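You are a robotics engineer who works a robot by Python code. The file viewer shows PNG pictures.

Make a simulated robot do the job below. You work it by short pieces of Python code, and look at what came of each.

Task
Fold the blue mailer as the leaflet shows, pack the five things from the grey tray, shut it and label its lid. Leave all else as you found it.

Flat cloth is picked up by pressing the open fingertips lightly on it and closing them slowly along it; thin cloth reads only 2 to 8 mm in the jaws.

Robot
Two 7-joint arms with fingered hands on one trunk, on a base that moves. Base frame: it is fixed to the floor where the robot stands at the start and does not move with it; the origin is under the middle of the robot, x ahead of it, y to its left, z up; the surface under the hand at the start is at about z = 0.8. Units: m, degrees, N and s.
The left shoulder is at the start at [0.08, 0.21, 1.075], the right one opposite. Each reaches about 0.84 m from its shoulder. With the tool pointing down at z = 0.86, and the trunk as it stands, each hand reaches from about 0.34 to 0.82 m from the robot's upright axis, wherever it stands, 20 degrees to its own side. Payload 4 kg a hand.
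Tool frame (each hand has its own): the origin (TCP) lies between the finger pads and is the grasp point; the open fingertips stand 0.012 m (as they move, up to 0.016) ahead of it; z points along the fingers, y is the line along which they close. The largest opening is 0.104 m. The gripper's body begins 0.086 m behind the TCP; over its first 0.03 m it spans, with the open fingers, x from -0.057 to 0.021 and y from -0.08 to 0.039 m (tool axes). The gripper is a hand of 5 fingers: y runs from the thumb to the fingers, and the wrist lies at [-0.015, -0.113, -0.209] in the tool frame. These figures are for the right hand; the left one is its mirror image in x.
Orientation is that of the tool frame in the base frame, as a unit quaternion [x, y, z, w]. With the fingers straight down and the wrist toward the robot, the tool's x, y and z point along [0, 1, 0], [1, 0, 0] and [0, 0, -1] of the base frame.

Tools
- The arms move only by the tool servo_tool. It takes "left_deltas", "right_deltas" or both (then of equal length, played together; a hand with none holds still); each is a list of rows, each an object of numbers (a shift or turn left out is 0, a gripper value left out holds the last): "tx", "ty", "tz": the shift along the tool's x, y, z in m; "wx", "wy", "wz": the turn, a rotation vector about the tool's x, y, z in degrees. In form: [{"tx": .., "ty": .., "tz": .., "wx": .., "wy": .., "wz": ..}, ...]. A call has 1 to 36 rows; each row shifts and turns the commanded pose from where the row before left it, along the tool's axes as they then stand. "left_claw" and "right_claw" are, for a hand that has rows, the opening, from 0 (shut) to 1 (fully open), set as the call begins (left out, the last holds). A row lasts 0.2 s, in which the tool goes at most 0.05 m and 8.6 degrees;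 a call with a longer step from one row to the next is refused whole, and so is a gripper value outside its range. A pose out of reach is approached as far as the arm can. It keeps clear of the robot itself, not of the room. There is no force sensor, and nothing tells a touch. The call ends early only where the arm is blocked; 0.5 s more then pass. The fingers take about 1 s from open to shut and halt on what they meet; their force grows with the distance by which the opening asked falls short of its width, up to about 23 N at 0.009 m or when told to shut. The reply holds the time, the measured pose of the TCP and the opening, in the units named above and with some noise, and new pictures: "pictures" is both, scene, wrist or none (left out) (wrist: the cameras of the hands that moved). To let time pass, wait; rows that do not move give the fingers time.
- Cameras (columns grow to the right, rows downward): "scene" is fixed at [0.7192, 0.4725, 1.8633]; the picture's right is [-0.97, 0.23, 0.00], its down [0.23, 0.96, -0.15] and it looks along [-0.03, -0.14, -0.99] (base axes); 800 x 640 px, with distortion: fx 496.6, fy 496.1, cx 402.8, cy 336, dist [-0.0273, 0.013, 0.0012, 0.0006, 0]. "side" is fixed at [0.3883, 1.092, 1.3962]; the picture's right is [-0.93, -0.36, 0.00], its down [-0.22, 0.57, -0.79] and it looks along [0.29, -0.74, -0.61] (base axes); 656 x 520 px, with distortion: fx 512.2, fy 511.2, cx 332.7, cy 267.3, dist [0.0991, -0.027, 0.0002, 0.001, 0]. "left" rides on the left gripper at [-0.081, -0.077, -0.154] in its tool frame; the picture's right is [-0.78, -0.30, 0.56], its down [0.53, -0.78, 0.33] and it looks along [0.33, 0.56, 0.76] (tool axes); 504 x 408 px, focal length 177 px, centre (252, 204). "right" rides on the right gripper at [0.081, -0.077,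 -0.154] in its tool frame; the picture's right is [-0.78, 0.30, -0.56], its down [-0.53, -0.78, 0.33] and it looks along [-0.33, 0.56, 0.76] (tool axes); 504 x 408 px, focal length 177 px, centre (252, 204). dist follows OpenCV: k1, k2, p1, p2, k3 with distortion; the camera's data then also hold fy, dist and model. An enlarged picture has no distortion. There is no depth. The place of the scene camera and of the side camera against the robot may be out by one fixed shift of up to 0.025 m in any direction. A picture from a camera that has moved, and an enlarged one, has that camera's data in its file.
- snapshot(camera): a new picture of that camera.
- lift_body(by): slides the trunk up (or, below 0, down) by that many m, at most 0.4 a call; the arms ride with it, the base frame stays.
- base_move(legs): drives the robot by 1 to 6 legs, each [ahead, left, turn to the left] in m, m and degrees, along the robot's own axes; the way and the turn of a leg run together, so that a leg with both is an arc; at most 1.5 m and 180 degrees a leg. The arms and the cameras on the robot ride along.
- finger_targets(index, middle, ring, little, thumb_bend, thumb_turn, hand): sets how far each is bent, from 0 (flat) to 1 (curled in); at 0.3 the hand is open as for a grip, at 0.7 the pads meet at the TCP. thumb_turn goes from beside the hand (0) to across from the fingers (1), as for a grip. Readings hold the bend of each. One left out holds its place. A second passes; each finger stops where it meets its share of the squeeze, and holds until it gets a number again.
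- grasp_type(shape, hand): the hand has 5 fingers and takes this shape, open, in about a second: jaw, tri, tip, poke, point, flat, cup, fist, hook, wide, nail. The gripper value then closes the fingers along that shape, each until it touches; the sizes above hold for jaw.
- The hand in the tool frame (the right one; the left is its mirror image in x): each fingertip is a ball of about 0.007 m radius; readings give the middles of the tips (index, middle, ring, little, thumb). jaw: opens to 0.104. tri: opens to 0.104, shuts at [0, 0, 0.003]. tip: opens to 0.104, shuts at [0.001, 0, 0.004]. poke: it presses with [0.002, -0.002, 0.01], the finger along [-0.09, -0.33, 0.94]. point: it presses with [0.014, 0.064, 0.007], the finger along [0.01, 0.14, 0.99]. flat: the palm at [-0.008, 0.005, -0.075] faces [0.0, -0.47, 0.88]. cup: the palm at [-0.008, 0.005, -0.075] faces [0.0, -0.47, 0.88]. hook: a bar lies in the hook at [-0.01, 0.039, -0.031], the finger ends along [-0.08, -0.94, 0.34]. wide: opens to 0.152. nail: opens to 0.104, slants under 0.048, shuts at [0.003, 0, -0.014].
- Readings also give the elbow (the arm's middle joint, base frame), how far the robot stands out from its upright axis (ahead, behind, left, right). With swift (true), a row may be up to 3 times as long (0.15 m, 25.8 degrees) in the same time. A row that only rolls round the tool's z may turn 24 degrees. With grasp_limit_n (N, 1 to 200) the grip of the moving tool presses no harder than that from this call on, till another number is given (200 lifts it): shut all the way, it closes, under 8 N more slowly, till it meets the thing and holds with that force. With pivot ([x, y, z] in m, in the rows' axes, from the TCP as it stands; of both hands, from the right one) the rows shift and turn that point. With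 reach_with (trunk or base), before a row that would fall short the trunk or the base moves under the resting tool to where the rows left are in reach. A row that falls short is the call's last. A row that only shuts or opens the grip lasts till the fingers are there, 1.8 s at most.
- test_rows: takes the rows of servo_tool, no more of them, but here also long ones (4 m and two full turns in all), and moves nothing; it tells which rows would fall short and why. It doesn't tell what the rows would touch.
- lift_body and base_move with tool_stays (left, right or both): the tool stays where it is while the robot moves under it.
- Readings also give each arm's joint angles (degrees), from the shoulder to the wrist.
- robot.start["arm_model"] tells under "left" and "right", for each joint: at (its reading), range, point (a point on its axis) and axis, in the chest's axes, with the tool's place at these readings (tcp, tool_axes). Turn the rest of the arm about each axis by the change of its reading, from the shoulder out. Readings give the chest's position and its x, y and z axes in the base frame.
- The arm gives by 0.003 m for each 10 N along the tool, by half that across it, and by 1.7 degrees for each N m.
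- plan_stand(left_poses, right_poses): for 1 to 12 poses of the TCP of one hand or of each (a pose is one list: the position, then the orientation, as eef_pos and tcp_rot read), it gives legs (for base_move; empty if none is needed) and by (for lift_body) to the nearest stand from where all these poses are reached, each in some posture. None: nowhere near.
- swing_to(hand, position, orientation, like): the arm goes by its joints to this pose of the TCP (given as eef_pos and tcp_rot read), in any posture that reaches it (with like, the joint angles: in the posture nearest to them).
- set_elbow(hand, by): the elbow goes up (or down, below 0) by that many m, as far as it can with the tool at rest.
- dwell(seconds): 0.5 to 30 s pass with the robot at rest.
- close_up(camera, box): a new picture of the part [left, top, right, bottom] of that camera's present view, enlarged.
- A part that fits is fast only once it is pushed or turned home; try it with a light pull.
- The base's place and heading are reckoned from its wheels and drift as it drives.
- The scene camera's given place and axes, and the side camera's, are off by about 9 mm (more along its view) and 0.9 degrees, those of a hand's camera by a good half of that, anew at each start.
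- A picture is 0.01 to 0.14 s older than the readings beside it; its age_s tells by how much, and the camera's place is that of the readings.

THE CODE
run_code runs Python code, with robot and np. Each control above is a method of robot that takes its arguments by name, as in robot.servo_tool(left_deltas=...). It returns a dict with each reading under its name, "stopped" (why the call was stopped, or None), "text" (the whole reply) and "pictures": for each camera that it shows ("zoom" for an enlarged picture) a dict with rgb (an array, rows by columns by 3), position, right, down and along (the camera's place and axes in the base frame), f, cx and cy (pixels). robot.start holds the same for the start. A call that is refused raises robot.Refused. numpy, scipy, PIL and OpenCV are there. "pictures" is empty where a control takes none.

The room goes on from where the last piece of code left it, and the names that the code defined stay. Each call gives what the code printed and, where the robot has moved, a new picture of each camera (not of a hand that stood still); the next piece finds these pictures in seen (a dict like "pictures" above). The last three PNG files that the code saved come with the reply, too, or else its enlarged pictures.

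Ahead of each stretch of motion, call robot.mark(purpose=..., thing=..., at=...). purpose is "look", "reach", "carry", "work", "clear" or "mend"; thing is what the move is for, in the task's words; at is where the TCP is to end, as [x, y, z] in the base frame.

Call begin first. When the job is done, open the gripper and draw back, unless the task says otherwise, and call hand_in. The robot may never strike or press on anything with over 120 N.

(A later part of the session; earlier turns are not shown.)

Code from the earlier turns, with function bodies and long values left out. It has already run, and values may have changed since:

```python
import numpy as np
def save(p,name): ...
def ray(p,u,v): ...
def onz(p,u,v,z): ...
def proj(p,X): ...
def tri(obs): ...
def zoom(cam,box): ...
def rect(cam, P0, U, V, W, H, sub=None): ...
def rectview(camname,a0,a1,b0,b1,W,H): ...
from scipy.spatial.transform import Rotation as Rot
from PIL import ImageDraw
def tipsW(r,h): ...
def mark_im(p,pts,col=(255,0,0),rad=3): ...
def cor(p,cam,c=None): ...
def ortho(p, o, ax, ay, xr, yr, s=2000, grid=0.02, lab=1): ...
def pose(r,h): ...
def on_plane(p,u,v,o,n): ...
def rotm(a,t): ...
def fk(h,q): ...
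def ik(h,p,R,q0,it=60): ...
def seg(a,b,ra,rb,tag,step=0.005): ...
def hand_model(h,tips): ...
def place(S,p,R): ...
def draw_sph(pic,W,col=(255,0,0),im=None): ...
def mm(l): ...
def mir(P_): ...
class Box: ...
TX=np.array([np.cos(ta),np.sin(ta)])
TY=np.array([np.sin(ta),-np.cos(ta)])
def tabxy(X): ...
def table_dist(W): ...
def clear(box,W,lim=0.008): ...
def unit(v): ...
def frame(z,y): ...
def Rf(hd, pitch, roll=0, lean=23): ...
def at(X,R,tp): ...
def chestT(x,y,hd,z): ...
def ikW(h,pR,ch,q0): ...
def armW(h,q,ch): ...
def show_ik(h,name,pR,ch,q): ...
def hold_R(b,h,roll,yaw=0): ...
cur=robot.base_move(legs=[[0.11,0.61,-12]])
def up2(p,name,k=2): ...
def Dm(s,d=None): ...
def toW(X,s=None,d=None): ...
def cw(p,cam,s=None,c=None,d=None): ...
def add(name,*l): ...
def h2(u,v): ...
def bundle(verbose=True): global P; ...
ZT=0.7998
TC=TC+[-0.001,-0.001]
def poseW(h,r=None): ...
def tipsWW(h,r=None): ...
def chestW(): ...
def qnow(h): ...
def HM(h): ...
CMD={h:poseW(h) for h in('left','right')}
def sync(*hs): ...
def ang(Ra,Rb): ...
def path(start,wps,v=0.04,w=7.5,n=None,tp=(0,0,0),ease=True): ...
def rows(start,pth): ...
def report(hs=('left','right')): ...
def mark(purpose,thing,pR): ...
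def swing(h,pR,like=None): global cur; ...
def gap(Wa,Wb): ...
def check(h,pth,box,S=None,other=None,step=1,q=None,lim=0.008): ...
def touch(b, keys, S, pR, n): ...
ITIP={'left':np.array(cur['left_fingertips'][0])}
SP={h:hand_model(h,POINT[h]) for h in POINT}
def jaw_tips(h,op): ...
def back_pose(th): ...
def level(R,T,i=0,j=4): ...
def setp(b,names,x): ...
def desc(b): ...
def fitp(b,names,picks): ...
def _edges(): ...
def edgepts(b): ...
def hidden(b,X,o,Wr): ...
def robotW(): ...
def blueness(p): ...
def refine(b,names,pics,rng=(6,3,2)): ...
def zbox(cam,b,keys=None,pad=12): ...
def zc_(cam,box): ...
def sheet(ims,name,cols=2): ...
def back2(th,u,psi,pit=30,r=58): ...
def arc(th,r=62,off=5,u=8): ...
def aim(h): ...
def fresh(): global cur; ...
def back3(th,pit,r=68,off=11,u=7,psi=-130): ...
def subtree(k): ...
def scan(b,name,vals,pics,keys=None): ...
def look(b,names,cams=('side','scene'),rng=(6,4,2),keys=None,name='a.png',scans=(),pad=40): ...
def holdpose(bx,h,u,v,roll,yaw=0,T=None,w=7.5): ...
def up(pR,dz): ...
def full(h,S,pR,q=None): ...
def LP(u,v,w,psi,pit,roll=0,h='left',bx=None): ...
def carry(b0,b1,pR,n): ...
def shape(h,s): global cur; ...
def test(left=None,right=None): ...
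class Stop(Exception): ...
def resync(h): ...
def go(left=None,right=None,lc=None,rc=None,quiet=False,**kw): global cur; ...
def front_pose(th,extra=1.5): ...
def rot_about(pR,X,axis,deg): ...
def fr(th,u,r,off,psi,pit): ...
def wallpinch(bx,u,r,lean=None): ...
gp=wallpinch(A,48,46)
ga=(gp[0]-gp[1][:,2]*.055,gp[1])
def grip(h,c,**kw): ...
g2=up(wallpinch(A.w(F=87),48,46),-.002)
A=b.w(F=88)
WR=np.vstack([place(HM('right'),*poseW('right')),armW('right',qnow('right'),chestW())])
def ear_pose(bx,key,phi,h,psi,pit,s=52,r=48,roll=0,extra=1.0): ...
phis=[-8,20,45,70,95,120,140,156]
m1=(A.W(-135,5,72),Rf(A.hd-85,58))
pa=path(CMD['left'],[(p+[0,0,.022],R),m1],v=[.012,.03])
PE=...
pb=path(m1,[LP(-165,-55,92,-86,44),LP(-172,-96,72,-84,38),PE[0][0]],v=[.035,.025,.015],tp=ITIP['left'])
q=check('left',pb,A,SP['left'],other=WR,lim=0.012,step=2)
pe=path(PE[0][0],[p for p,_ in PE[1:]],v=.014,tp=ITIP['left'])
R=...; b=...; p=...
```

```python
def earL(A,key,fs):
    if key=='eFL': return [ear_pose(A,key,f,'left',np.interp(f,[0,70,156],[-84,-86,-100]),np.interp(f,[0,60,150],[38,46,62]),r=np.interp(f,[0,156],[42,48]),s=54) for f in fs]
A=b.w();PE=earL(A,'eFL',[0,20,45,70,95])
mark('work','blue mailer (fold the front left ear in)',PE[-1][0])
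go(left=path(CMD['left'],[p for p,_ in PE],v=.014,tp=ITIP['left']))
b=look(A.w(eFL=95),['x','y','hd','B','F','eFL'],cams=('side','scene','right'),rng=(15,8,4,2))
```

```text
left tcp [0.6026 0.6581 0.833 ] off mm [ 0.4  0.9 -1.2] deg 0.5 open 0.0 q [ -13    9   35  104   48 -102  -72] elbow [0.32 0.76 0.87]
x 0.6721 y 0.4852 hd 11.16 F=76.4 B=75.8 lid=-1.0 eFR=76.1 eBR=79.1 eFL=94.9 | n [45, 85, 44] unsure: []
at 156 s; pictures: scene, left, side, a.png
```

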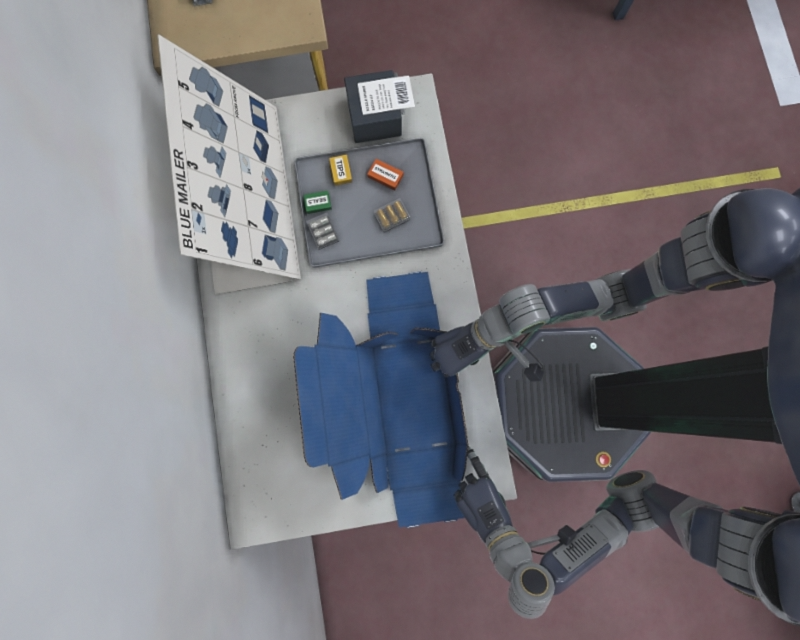

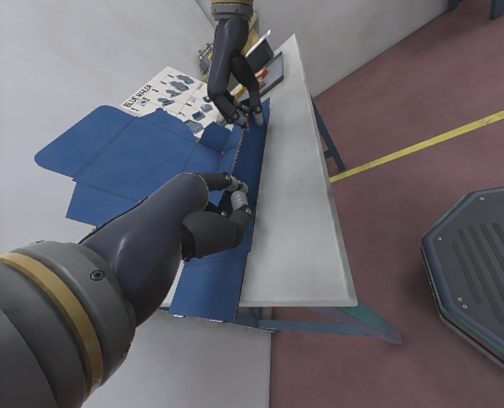

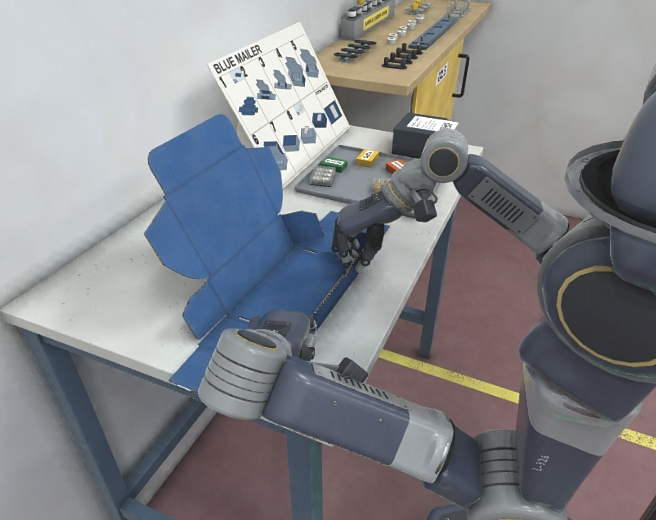

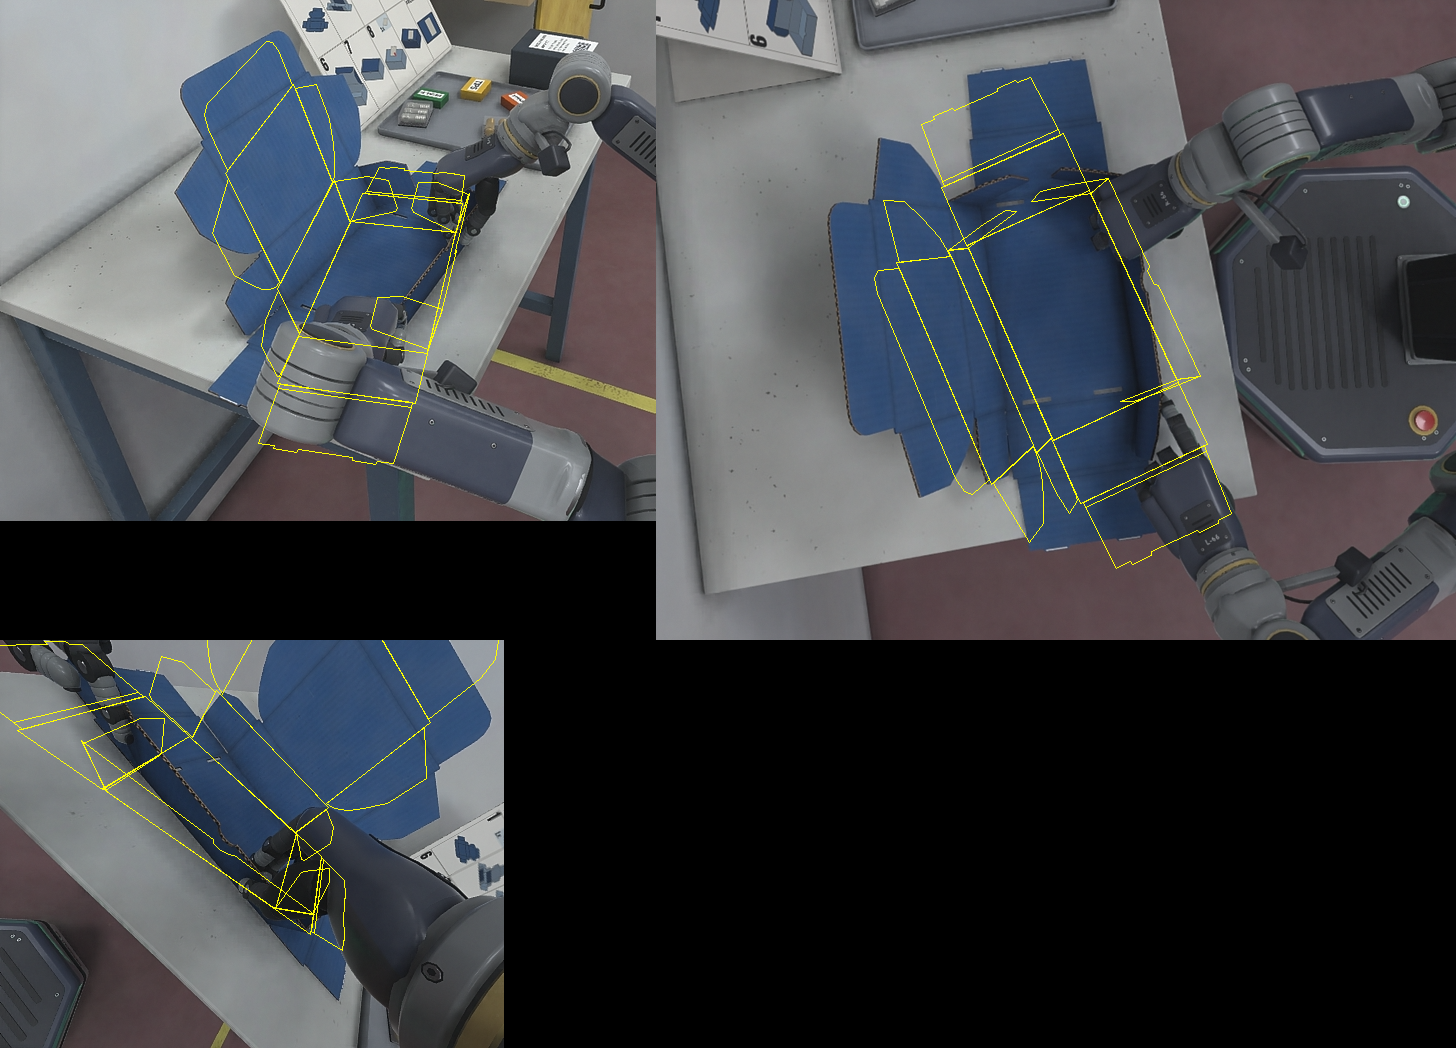

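```python
p1,p2,p3=PICS
b=fitp(A.w(eFL=10),['x','y','hd','B'],[(p2,'iR',263.5,68,967-656,74),(p2,'iR',263.5,-68,1086-656,59),(p2,'iL',-263.5,68,1028-656,550),(p1,'iL',-263.5,68,208,390),(p2,'flR',167,262,879-656,138),(p2,'flL',-167,262,920-656,496)])
b=scan(b,'F',np.arange(75,110,1.),PICS,['F']);b=scan(b,'eFL',np.arange(-10,60,1.),PICS)
b=refine(b,['x','y','hd','B','lid','F','eFL','eFR','eBR'],PICS)
sheet([b.draw(p) for p in PICS],'a.png')
print(np.round(b.B(tipsWW('right')),1),np.round(b.B(tipsWW('left')),1)[0],cur['right_fingertips']);report()
def tabs(b):
    print({n:tuple(np.round(tabxy(b.W(*q,0))*1000)) for n,q in dict(c=(0,0),iRF=(263,-68),iLF=(-263,-68),iLB=(-263,68),bFR=(116,-75),bFL=(-116,-75)).items()})
tabs(b)
```

```text
x 0.6823 y 0.4622 hd -5.36 F=86.4 B=66.5 lid=-1.0 eFR=76.1 eBR=79.1 eFL=10.0 res mm [ 0.8 -0.1 -1.  -0.8  0.6  0.4 -0.6  0.3  0.2 -1.7 -0.3  0.6]
x 0.6824 y 0.4633 hd -5.17 F=79.8 B=66.1 lid=0.1 eFR=75.8 eBR=78.2 eFL=13.8 | n [322, 448, 304] unsure: []
[[ 40.7 -77.6  42.3]
 [ 57.8 -76.4  45.2]
 [ 73.6 -74.8  49. ]
 [ 89.1 -68.3  60.2]
 [ 49.5 -90.9  44.7]] [-124.4  -89.3   49.7] [[0.0052, 0.008, 0.0058], [-0.0112, 0.0032, 0.0026], [-0.0265, -0.0008, -0.0015], [-0.0433, 0.0003, -0.0126], [0.0018, -0.0074, 0.0025]]
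left tcp [0.6026 0.6581 0.833 ] off mm [ 0.4  0.9 -1.2] deg 0.5 open 0.0 q [ -13    9   35  104   48 -102  -72] elbow [0.32 0.76 0.87]
right tcp [0.5949 0.4224 0.8474] off mm [1.2 1.  3.7] deg 0.5 open 0.0 q [ -3   9 -10 113  11 -82 -12] elbow [0.24 0.37 0.87]
{'c': (np.float64(175.0), np.float64(247.0)), 'iRF': (np.float64(99.0), np.float64(508.0)), 'iLF': (np.float64(115.0), np.float64(-18.0)), 'iLB': (np.float64(251.0), np.float64(-14.0)), 'bFR': (np.float64(96.0), np.float64(361.0)), 'bFL': (np.float64(103.0), np.float64(129.0))}
at 156 s; pictures: a.png
```

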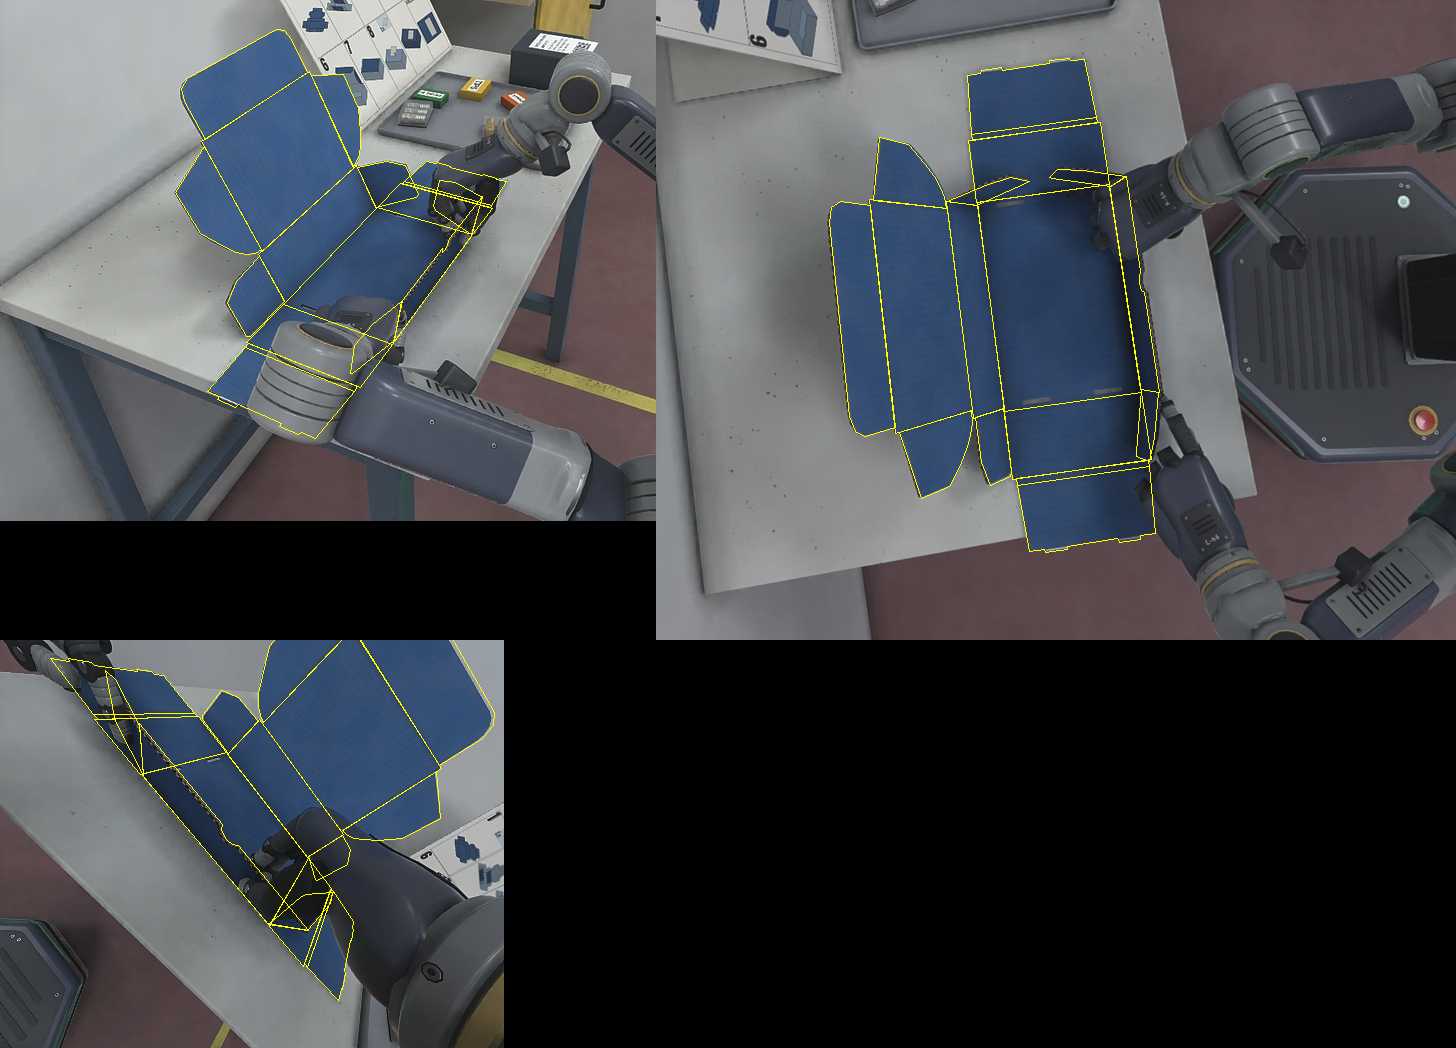

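```python
A=b.w()
T7=jaw_tips('right',.7);T7[:,2]=[.0032,.004,-.0002,-.013,.0024];S7=hand_model('right',T7)
def holdpose2(bx,h,u,v,T,roll=4,yaw=0,wi=1.0,wt=7.0):
    R=level(hold_R(bx,h,roll,yaw),T);d=R@(T[0]-T[4]);L=np.linalg.norm(d)
    R=rotm(unit(np.cross([0,0,1],d)),np.arcsin((wt-wi)/1000/L))@R
    return at(bx.W(u,v,(wi+wt)/2),R,(T[0]+T[4])/2)
hold=holdpose2(A,'right',52,4,T7);print(np.round(A.B(hold[0]+T7@hold[1].T),1))
p,R=CMD['left'];lb=(p+A.R@mm([-55,-65,5]),R)
pl_=path(CMD['left'],[(p+A.R@mm([-5,-22,0]),R),lb],v=[.012,.025])
check('left',pl_,A,step=2)
p,R=CMD['right']
pr_=path(CMD['right'],[up(CMD['right'],.045),(A.W(52,-45,100),Rot.from_rotvec([0,0,.55]).as_matrix()@R),up(hold,.06),up(hold,.02),hold],v=[.02,.03,.03,.02,.007])
check('right',pr_,A,S7,step=1,lim=0.01)
test(left=pl_,right=pr_)
```

```text
[[ 8.2  1.   1. ]
 [ 8.2 18.1  1.4]
 [ 6.9 34.4  6.8]
 [ 7.6 48.4 20.7]
 [95.8  7.   7. ]]
0 [ -13    9   34  105   48 -102  -71]  itip-eFL:3.7 index-eFL:5.6 itip-F:6.8 
2 [ -11    4   34  109   51 -102  -71]   
4 [  -7    1   38  112   55 -109  -75]   
5 [  -5    1   39  113   56 -111  -76]   
0 [ -3  11 -10 113  11 -85 -11]   
1 [ -3  14 -10 115  11 -89 -10]   
2 [ -3  16 -10 115  13 -92 -11]   
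3 [  0  19  -9 113  19 -94 -18]   
4 [  2  22  -9 109  25 -95 -25]   
5 [  4  26  -9 104  31 -97 -31]   
6 [  5  30 -10  98  36 -98 -38]   
7 [  7  34 -12  92  40 -99 -44]   
8 [  8  38 -14  86  43 -99 -51]   
9 [  8  41 -17  79  46 -99 -58]   
10 [  9  45 -20  73  49 -99 -65]   
11 [  9  48 -23  67  51 -99 -72]   
12 [  9  48 -25  65  52 -98 -75]   
13 [ 10  46 -27  63  53 -95 -77]   
14 [ 11  46 -28  62  53 -93 -78]  itip-base:6.1 middle-base:6.5 itip-table:9.1 middle-table:9.5 
15 [ 11  45 -29  61  54 -91 -79]  itip-base:-2.9 middle-base:-2.4 itip-table:0.1 middle-table:0.6 thumb-base:2.3 ring-base:2.9 thumb-table:5.3 
16 [ 12  45 -30  60  54 -90 -79]  itip-base:-7.2 middle-base:-7.2 itip-table:-5.4 middle-table:-5.0 thumb-base:-3.2 ring-base:-2.6 thumb-table:-0.2 
17 [ 12  45 -31  60  55 -90 -79]  itip-base:-7.2 middle-base:-7.2 itip-table:-6.2 middle-table:-5.8 thumb-base:-4.0 ring-base:-3.4 thumb-table:-1.0 
every row is in reach
at 156 s; pictures: scene, side
```

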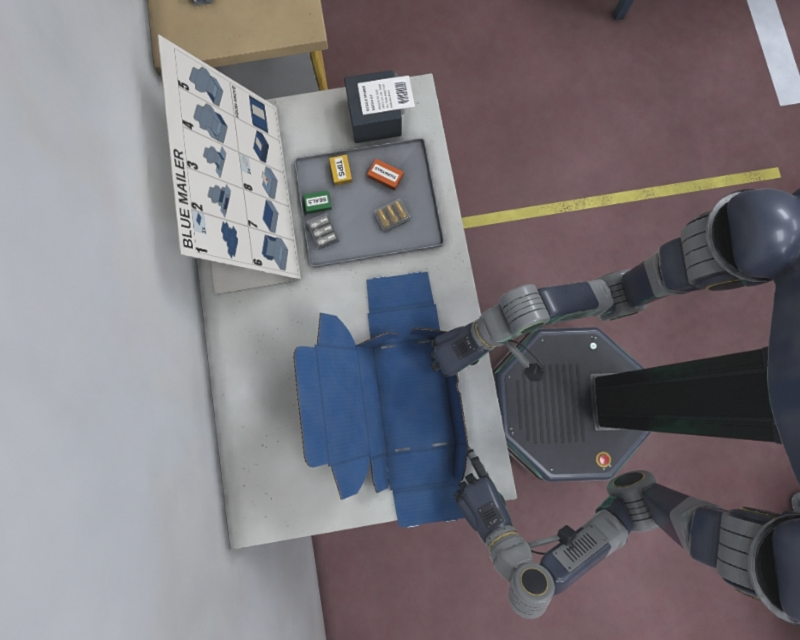

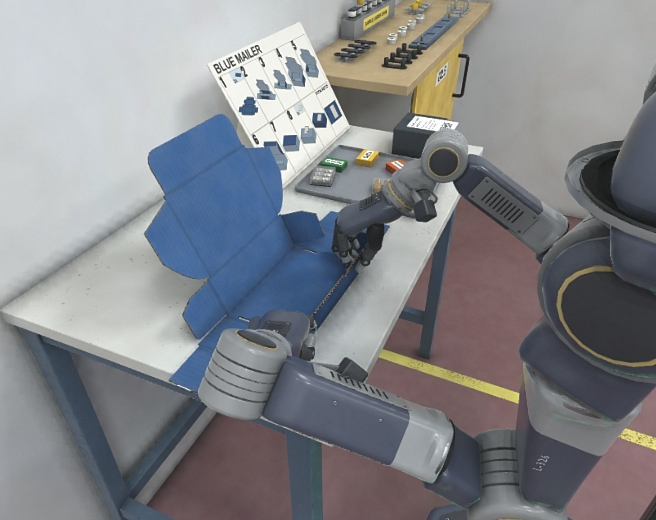

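```python
mark('mend','blue mailer (hold the bottom down)',hold)
p,R=CMD['right']
pr_=[CMD['right']]*2+path(CMD['right'],[up(CMD['right'],.045),(A.W(52,-45,100),Rot.from_rotvec([0,0,.55]).as_matrix()@R),up(hold,.06),up(hold,.028)],v=[.02,.03,.03,.02])
go(left=pl_,right=pr_,rc=0.7,grasp_limit_n=200);print(cur['right_fingertips'])
b=look(A.w(eFL=3),['x','y','hd','B','F','eFL','eFR','eBR'],cams=('side','scene','left'),rng=(10,5,2))
```

```text
left tcp [0.5439 0.7171 0.8376] off mm [ 1.4 -0.8 -1.6] deg 0.4 open 0.0961 q [  -7    0   41  113   56 -111  -76] elbow [0.28 0.78 0.88]
right tcp [0.6863 0.4111 0.8345] off mm [ 1.7 -0.4 -0.3] deg 0.2 open 0.0719 q [  4  44 -14  63  44 -99 -80] elbow [0.4  0.32 0.95]
[[0.0052, 0.0433, 0.0039], [-0.0112, 0.0427, 0.0033], [-0.0282, 0.0438, -0.0004], [-0.0423, 0.0445, -0.0132], [0.0001, -0.0437, 0.0029]]
x 0.6832 y 0.4621 hd -5.08 F=77.5 B=66.1 lid=0.1 eFR=76.9 eBR=81.2 eFL=6.8 | n [456, 483, 310] unsure: []
at 160 s; pictures: scene, right, left, side, a.png
```

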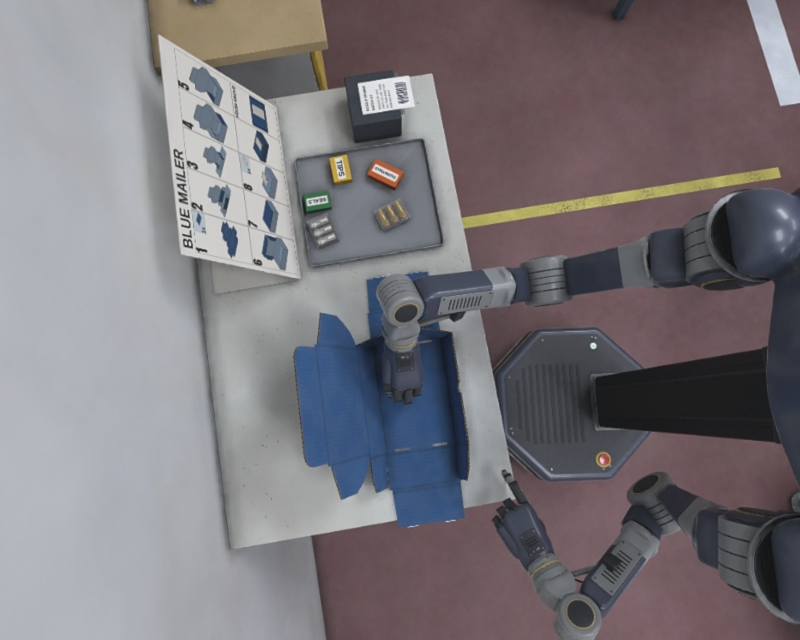

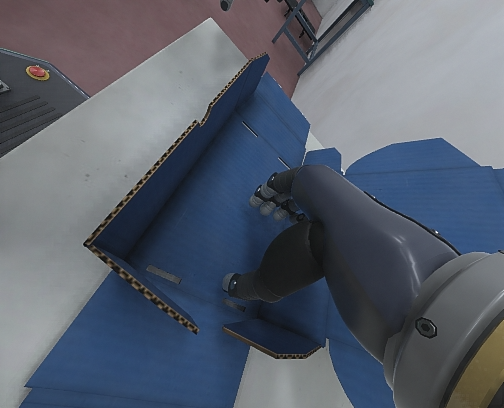

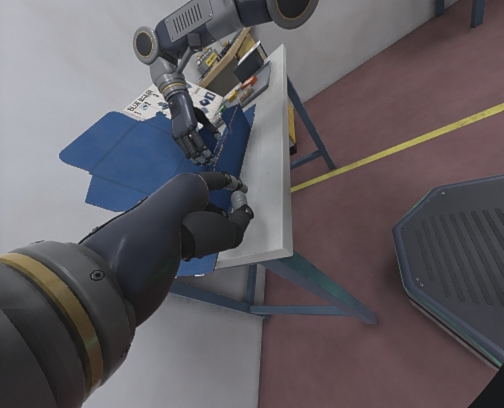

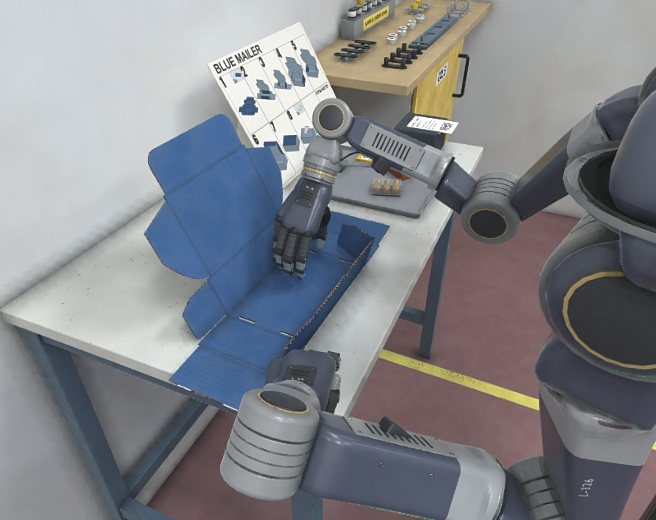

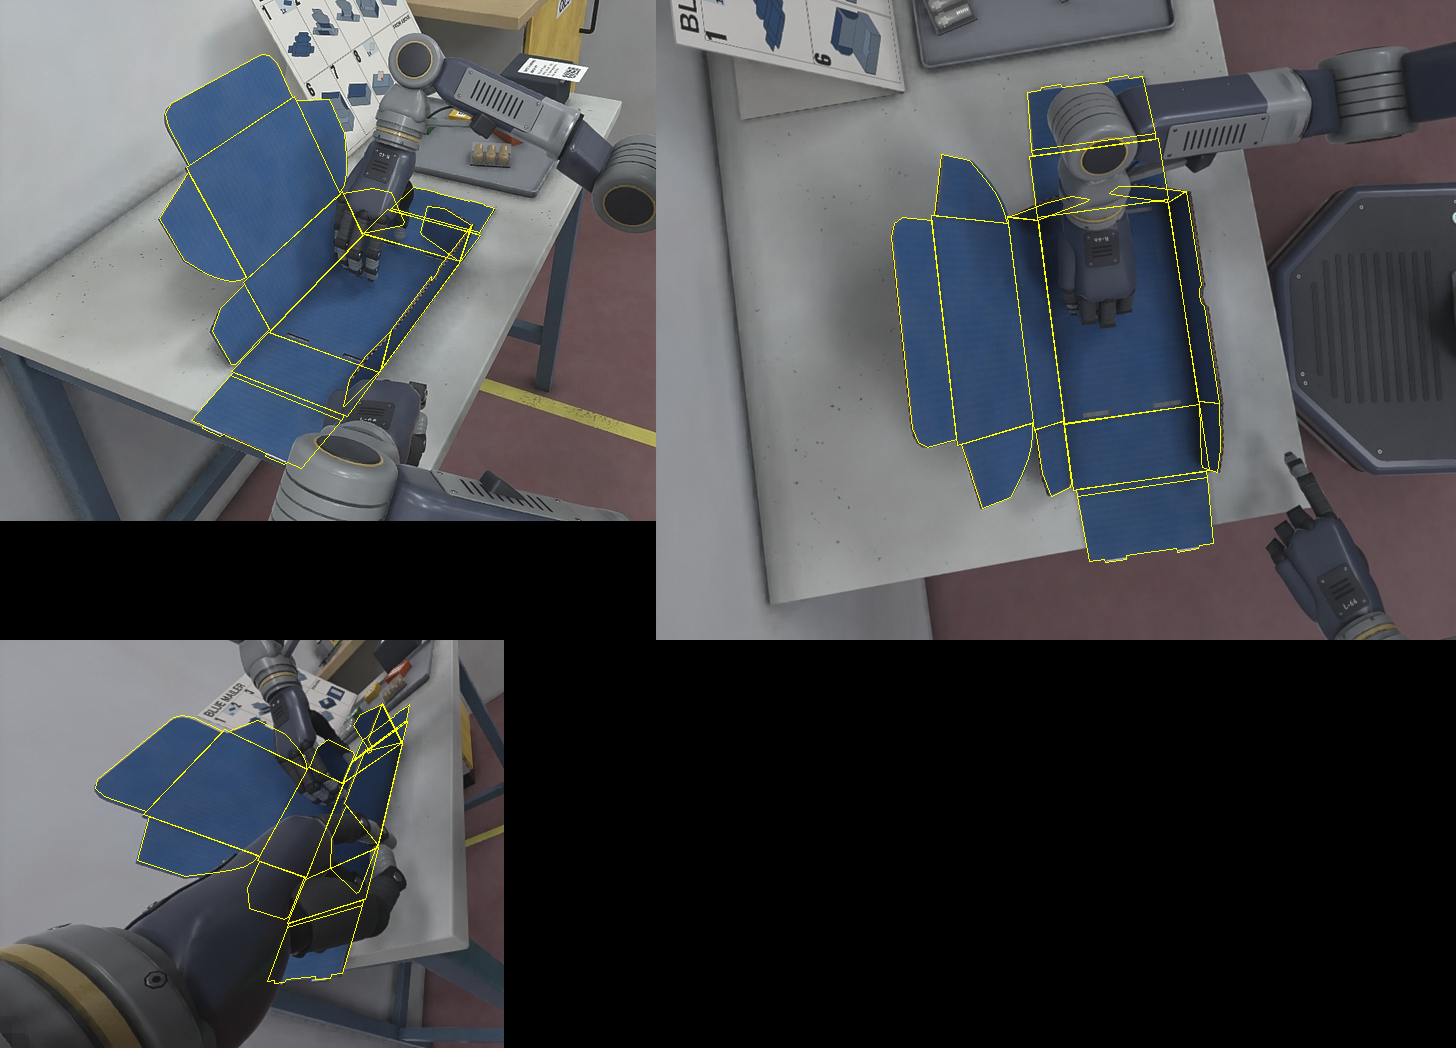

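```python
A=b.w();T7=np.array(cur['right_fingertips']);S7=hand_model('right',T7)
hold=holdpose2(A,'right',52,4,T7,wi=2.0,wt=7.5)
mark('reach','blue mailer (hold the bottom down)',hold)
go(right=path(CMD['right'],[hold],v=.008));print(np.round(A.B(tipsWW('right')),1),cur['right_bend'])
A2=Box(*(TC+0.130*TX+0.218*TY),-1,**A.a)
sr=carry(A,A2,CMD['right'],6);sl=carry(A,A2,CMD['left'],6)
mark('carry','blue mailer (slide the left flap over the edge)',sr[-1])
if test(left=sl,right=sr):
    go(left=sl,right=sr)
    b=look(A2,['x','y','hd','B','F','eFL'],cams=('side','scene'),rng=(20,10,5,2));tabs(b)
    print(np.round(b.B(tipsWW('right')),1),cur['right_bend'])
```

```text
right tcp [0.6844 0.4099 0.816 ] off mm [-0.6 -0.2  7.9] deg 1.2 open 0.0714 q [  4  43 -14  61  45 -96 -84] elbow [0.39 0.32 0.94]
[[ 8.7  0.7 10.8]
 [ 9.2 17.  12.6]
 [ 7.9 33.7 17.5]
 [ 6.8 46.8 31.3]
 [95.7  6.1 14.5]] [0.42, 0.42, 0.42, 0.43, 0.42, 0.99]
every row is in reach
left tcp [0.4818 0.7405 0.837 ] off mm [ 1.   0.6 -2.2] deg 0.4 open 0.0961 q [  -2  -16   42  122   66 -107  -78] elbow [0.2  0.8  0.89]
right tcp [0.6472 0.4421 0.8152] off mm [ 2.3 -0.9  7.1] deg 1.5 open 0.0725 q [  3  36 -15  72  45 -99 -81] elbow [0.37 0.33 0.92]
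x 0.6581 y 0.4700 hd 0.14 F=75.0 B=68.2 lid=0.1 eFR=76.9 eBR=81.2 eFL=-27.2 | n [168, 119] unsure: ['eFL']
{'c': (np.float64(150.0), np.float64(242.0)), 'iRF': (np.float64(98.0), np.float64(508.0)), 'iLF': (np.float64(66.0), np.float64(-17.0)), 'iLB': (np.float64(202.0), np.float64(-25.0)), 'bFR': (np.float64(82.0), np.float64(362.0)), 'bFL': (np.float64(68.0), np.float64(130.0))}
[[-16.7 -15.1   9.2]
 [-14.4   1.7  11.9]
 [-15.1  18.4  16.9]
 [-15.7  31.5  30.8]
 [ 71.6 -12.2  13.6]] [0.41, 0.42, 0.42, 0.43, 0.42, 0.99]
at 163 s; pictures: scene, right, left, side, a.png
```

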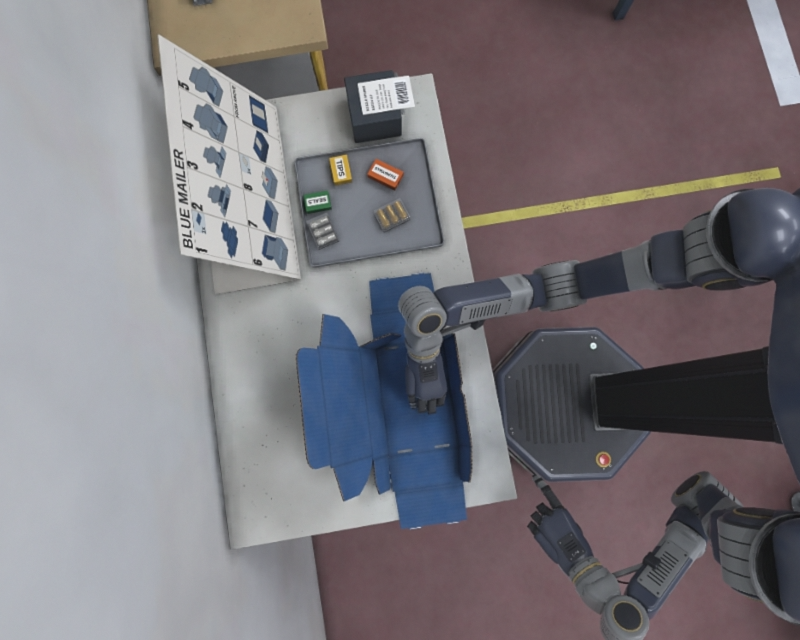

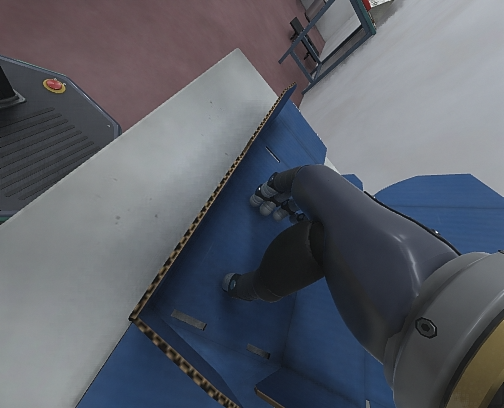

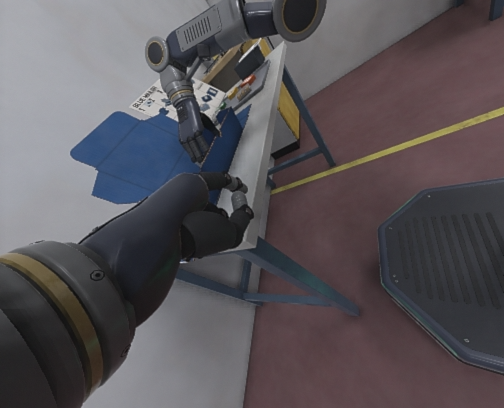

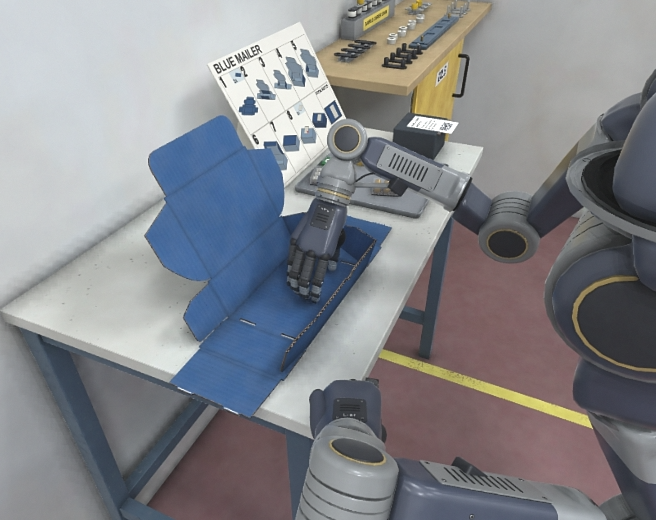

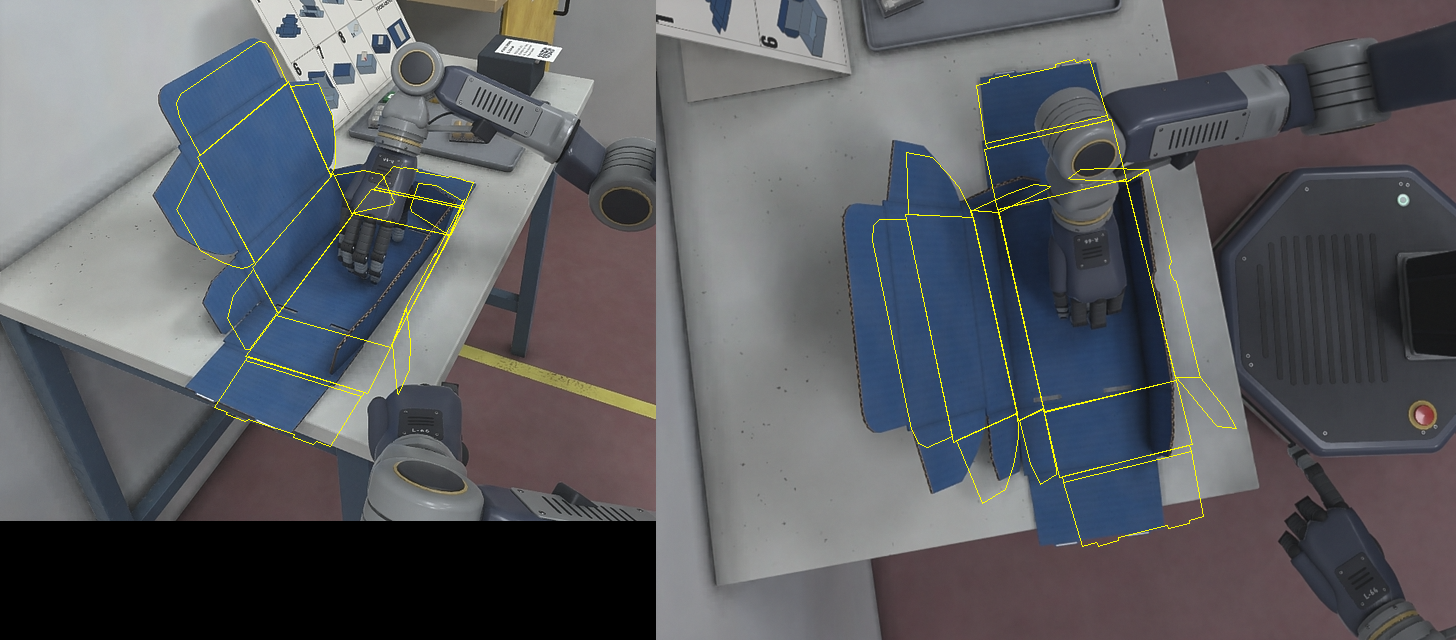

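```python
b=refine(A,['x','y','hd'],PICS,rng=(12,6,3));b=refine(b,['x','y','hd','B','F','eFL'],PICS);sheet([b.draw(p) for p in PICS],'a.png');tabs(b)
print(np.round(b.B(tipsWW('right')),1))
A=b.w()
print(clear(A,robotW(),0.02))
# table's left edge near the flap, seen by the scene camera
z=zc_('scene',[370,480,490,560]);im=A.draw(z);d=ImageDraw.Draw(im)
E=proj(z,[[*(TC+t*TX),ZT] for t in (0,.35)]);d.line([tuple(e) for e in E],fill=(255,0,0));im.save('b.png')
```

```text
x 0.6784 y 0.4665 hd -5.38 F=77.5 B=66.1 lid=0.1 eFR=76.9 eBR=81.2 eFL=6.8 | n [538, 498] unsure: []
x 0.6782 y 0.4666 hd -5.40 F=77.5 B=65.9 lid=0.1 eFR=76.9 eBR=81.2 eFL=7.7 | n [518, 482] unsure: []
{'c': (np.float64(170.0), np.float64(244.0)), 'iRF': (np.float64(93.0), np.float64(504.0)), 'iLF': (np.float64(112.0), np.float64(-21.0)), 'iLB': (np.float64(247.0), np.float64(-17.0)), 'bFR': (np.float64(91.0), np.float64(357.0)), 'bFL': (np.float64(99.0), np.float64(125.0))}
[[-16.7 -36.9   9.2]
 [-16.  -19.9  11.9]
 [-18.3  -3.4  16.9]
 [-20.3   9.6  30.8]
 [ 70.9 -25.5  13.6]]
itip-base:-1.0 middle-base:1.7 itip-table:2.0 thumb-base:2.6 middle-table:4.7 thumb-table:5.6 ring-base:6.7
at 163 s; pictures: a.png, b.png
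```

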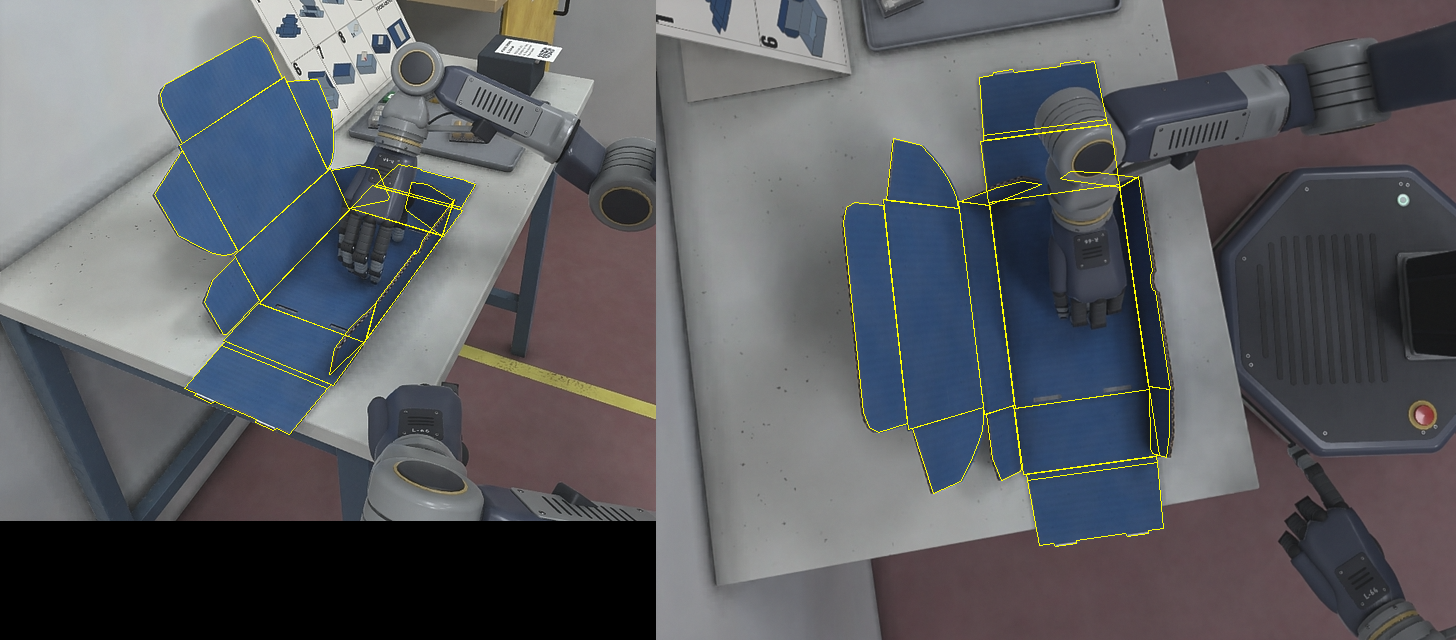

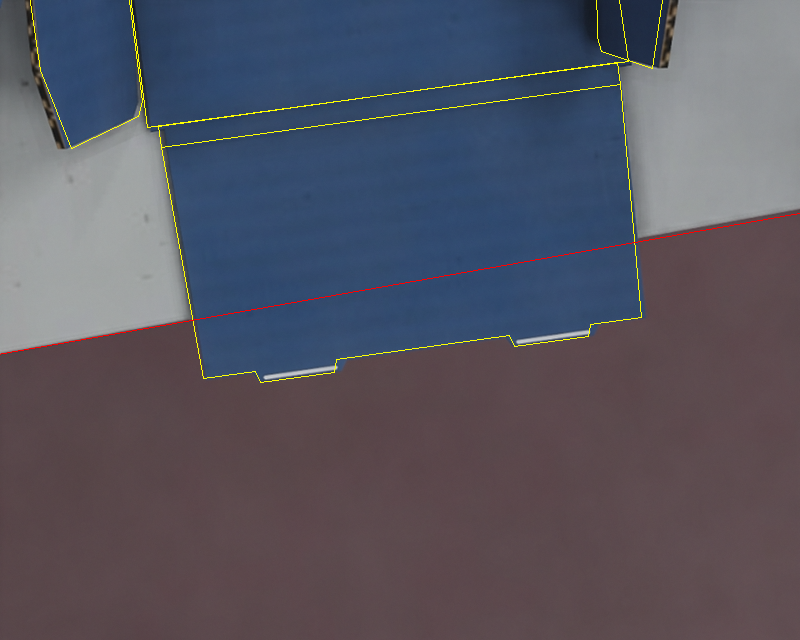

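```python
hold=holdpose2(A,'right',52,4,T7,wi=1.5,wt=3.5)
pr_=path(CMD['right'],[up(CMD['right'],.016),up(hold,.018),hold],v=[.009,.025,.007])
phis=[-2,20,45,70,95,120,140,158]
PE=[ear_pose(A.w(F=np.interp(f,[0,30,90,158],[77,85,82,76])),'eFL',f,'left',np.interp(f,[0,70,156],[-66,-76,-94]),np.interp(f,[0,60,150],[42,50,62]),r=np.interp(f,[0,156],[42,46]),s=53) for f in phis]
pl_=path(CMD['left'],[PE[0][0]],n=len(pr_),tp=ITIP['left'])
WR=full('right',S7,up(hold,.007))
q=check('left',pl_,A,step=3,lim=0.012)
check('left',[p for p,_ in PE],[bb for _,bb in PE],q=q,other=WR,lim=0.012)
pe=path(PE[0][0],[p for p,_ in PE[1:]],v=.014,tp=ITIP['left'])
if test(left=pl_+pe,right=pr_):
    mark('reach','blue mailer (front left ear)',PE[0][0])
    go(left=pl_,right=pr_);print(np.round(A.B(tipsWW('right')),1),cur['right_bend'])
```

```text
0 [  -4  -14   44  121   66 -106  -77]   
3 [ -11   -7   46  111   64 -102  -78]   
6 [ -12    1   47  101   62 -100  -81]   
7 [ -12    3   47  100   61 -100  -82]  itip-eFL:10.0 index-eFL:11.1 
0 [ -12    3   46  100   61 -100  -82]  index-eFL:0.1 itip-eFL:0.1 (179, 'itip', 'middle')
1 [  -9   12   45   95   53 -106  -83]  itip-eFL:0.8 index-eFL:3.8 (166, 'itip', 'middle')
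2 [  -7   20   40   90   45 -109  -83]  itip-eFL:1.3 index-eFL:6.3 (148, 'itip', 'middle')
3 [  -6   25   35   87   41 -109  -82]  itip-eFL:1.8 index-eFL:7.2 (127, 'itip', 'middle')
4 [  -6   29   29   83   38 -110  -82]  itip-eFL:2.1 index-eFL:7.5 (104, 'itip', 'middle')
5 [  -6   32   24   82   36 -111  -81]  itip-eFL:2.3 index-eFL:7.3 (85, 'itip', 'middle')
6 [  -7   32   19   82   36 -111  -80]  itip-eFL:2.4 index-eFL:7.1 (77, 'itip', 'middle')
7 [  -7   32   16   82   37 -112  -79]  itip-eFL:2.3 index-eFL:6.9 (74, 'itip', 'index')
every row is in reach
left tcp [0.5916 0.6991 0.8107] off mm [-1.3  0.5 -2.2] deg 0.6 open 0.0961 q [  -5    2   39   99   62 -100  -82] elbow [0.29 0.78 0.87]
right tcp [0.6789 0.4149 0.8155] off mm [-0.8  0.5  9.6] deg 0.8 open 0.0712 q [  4  42 -13  62  46 -96 -84] elbow [0.39 0.32 0.94]
[[ 8.3 -1.3 12. ]
 [ 8.5 16.7 13.4]
 [ 7.3 33.3 18.4]
 [ 6.6 46.4 32.2]
 [96.3  5.9 13.2]] [0.43, 0.42, 0.42, 0.43, 0.42, 0.99]
at 165 s; pictures: scene, right, left, side
```

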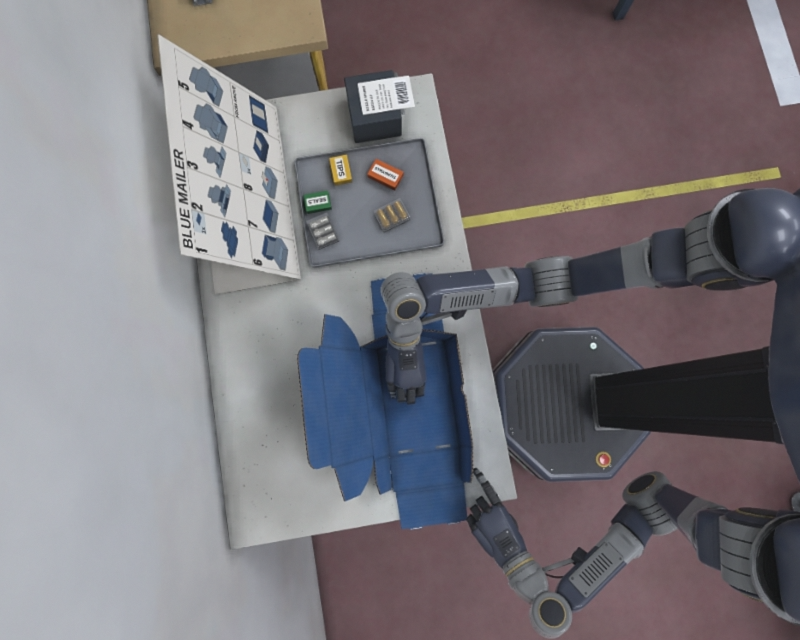

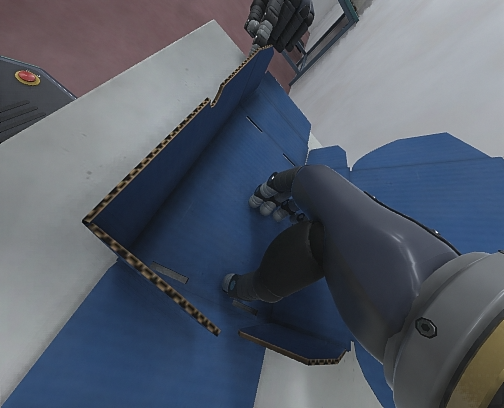

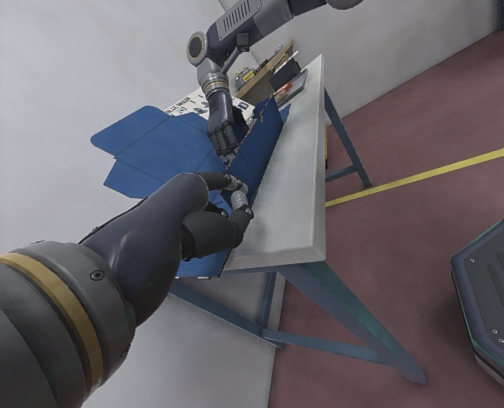

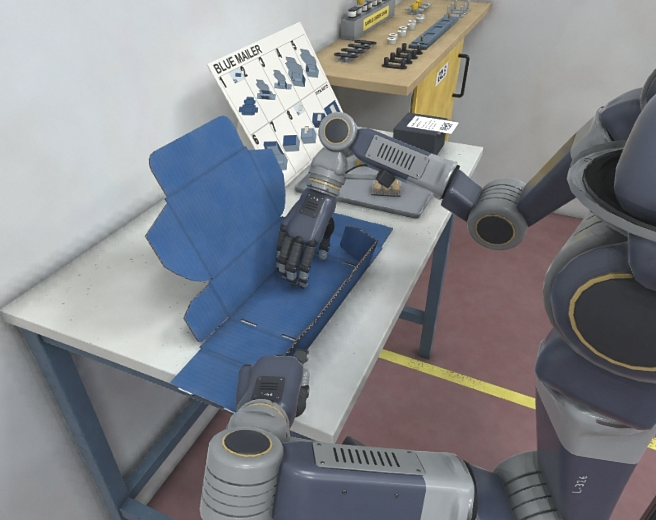

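```python
import inspect
print(len(pe), len(PE))
print(desc(A))
print(A.B(poseW('left')[0]) if True else '')
```

```text
13 8
x 0.6782 y 0.4666 hd -5.40 F=77.5 B=65.9 lid=0.1 eFR=76.9 eBR=81.2 eFL=7.7
[-223.4045 -108.0674   10.9   ]
at 165 s; pictures: none, as the robot has not moved
```

```python
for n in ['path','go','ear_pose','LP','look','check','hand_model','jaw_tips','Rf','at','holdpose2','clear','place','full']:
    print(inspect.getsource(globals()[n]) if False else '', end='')
mark('work','blue mailer (fold the front left ear in)',PE[-1][0])
go(left=pe)
print(A.B(poseW('left')[0]))
look(A,['x','y','hd'],scans=[('eFL',90,170,3),('F',55,95,2)])
print(desc(A))
```

```text
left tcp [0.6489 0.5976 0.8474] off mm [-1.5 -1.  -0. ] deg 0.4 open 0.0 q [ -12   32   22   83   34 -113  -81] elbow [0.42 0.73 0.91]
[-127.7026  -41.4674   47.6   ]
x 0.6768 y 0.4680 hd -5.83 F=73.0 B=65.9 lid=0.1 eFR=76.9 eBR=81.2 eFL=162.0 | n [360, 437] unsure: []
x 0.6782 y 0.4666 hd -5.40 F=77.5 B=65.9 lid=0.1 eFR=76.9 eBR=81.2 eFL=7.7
at 168 s; pictures: scene, left, side, a.png
```

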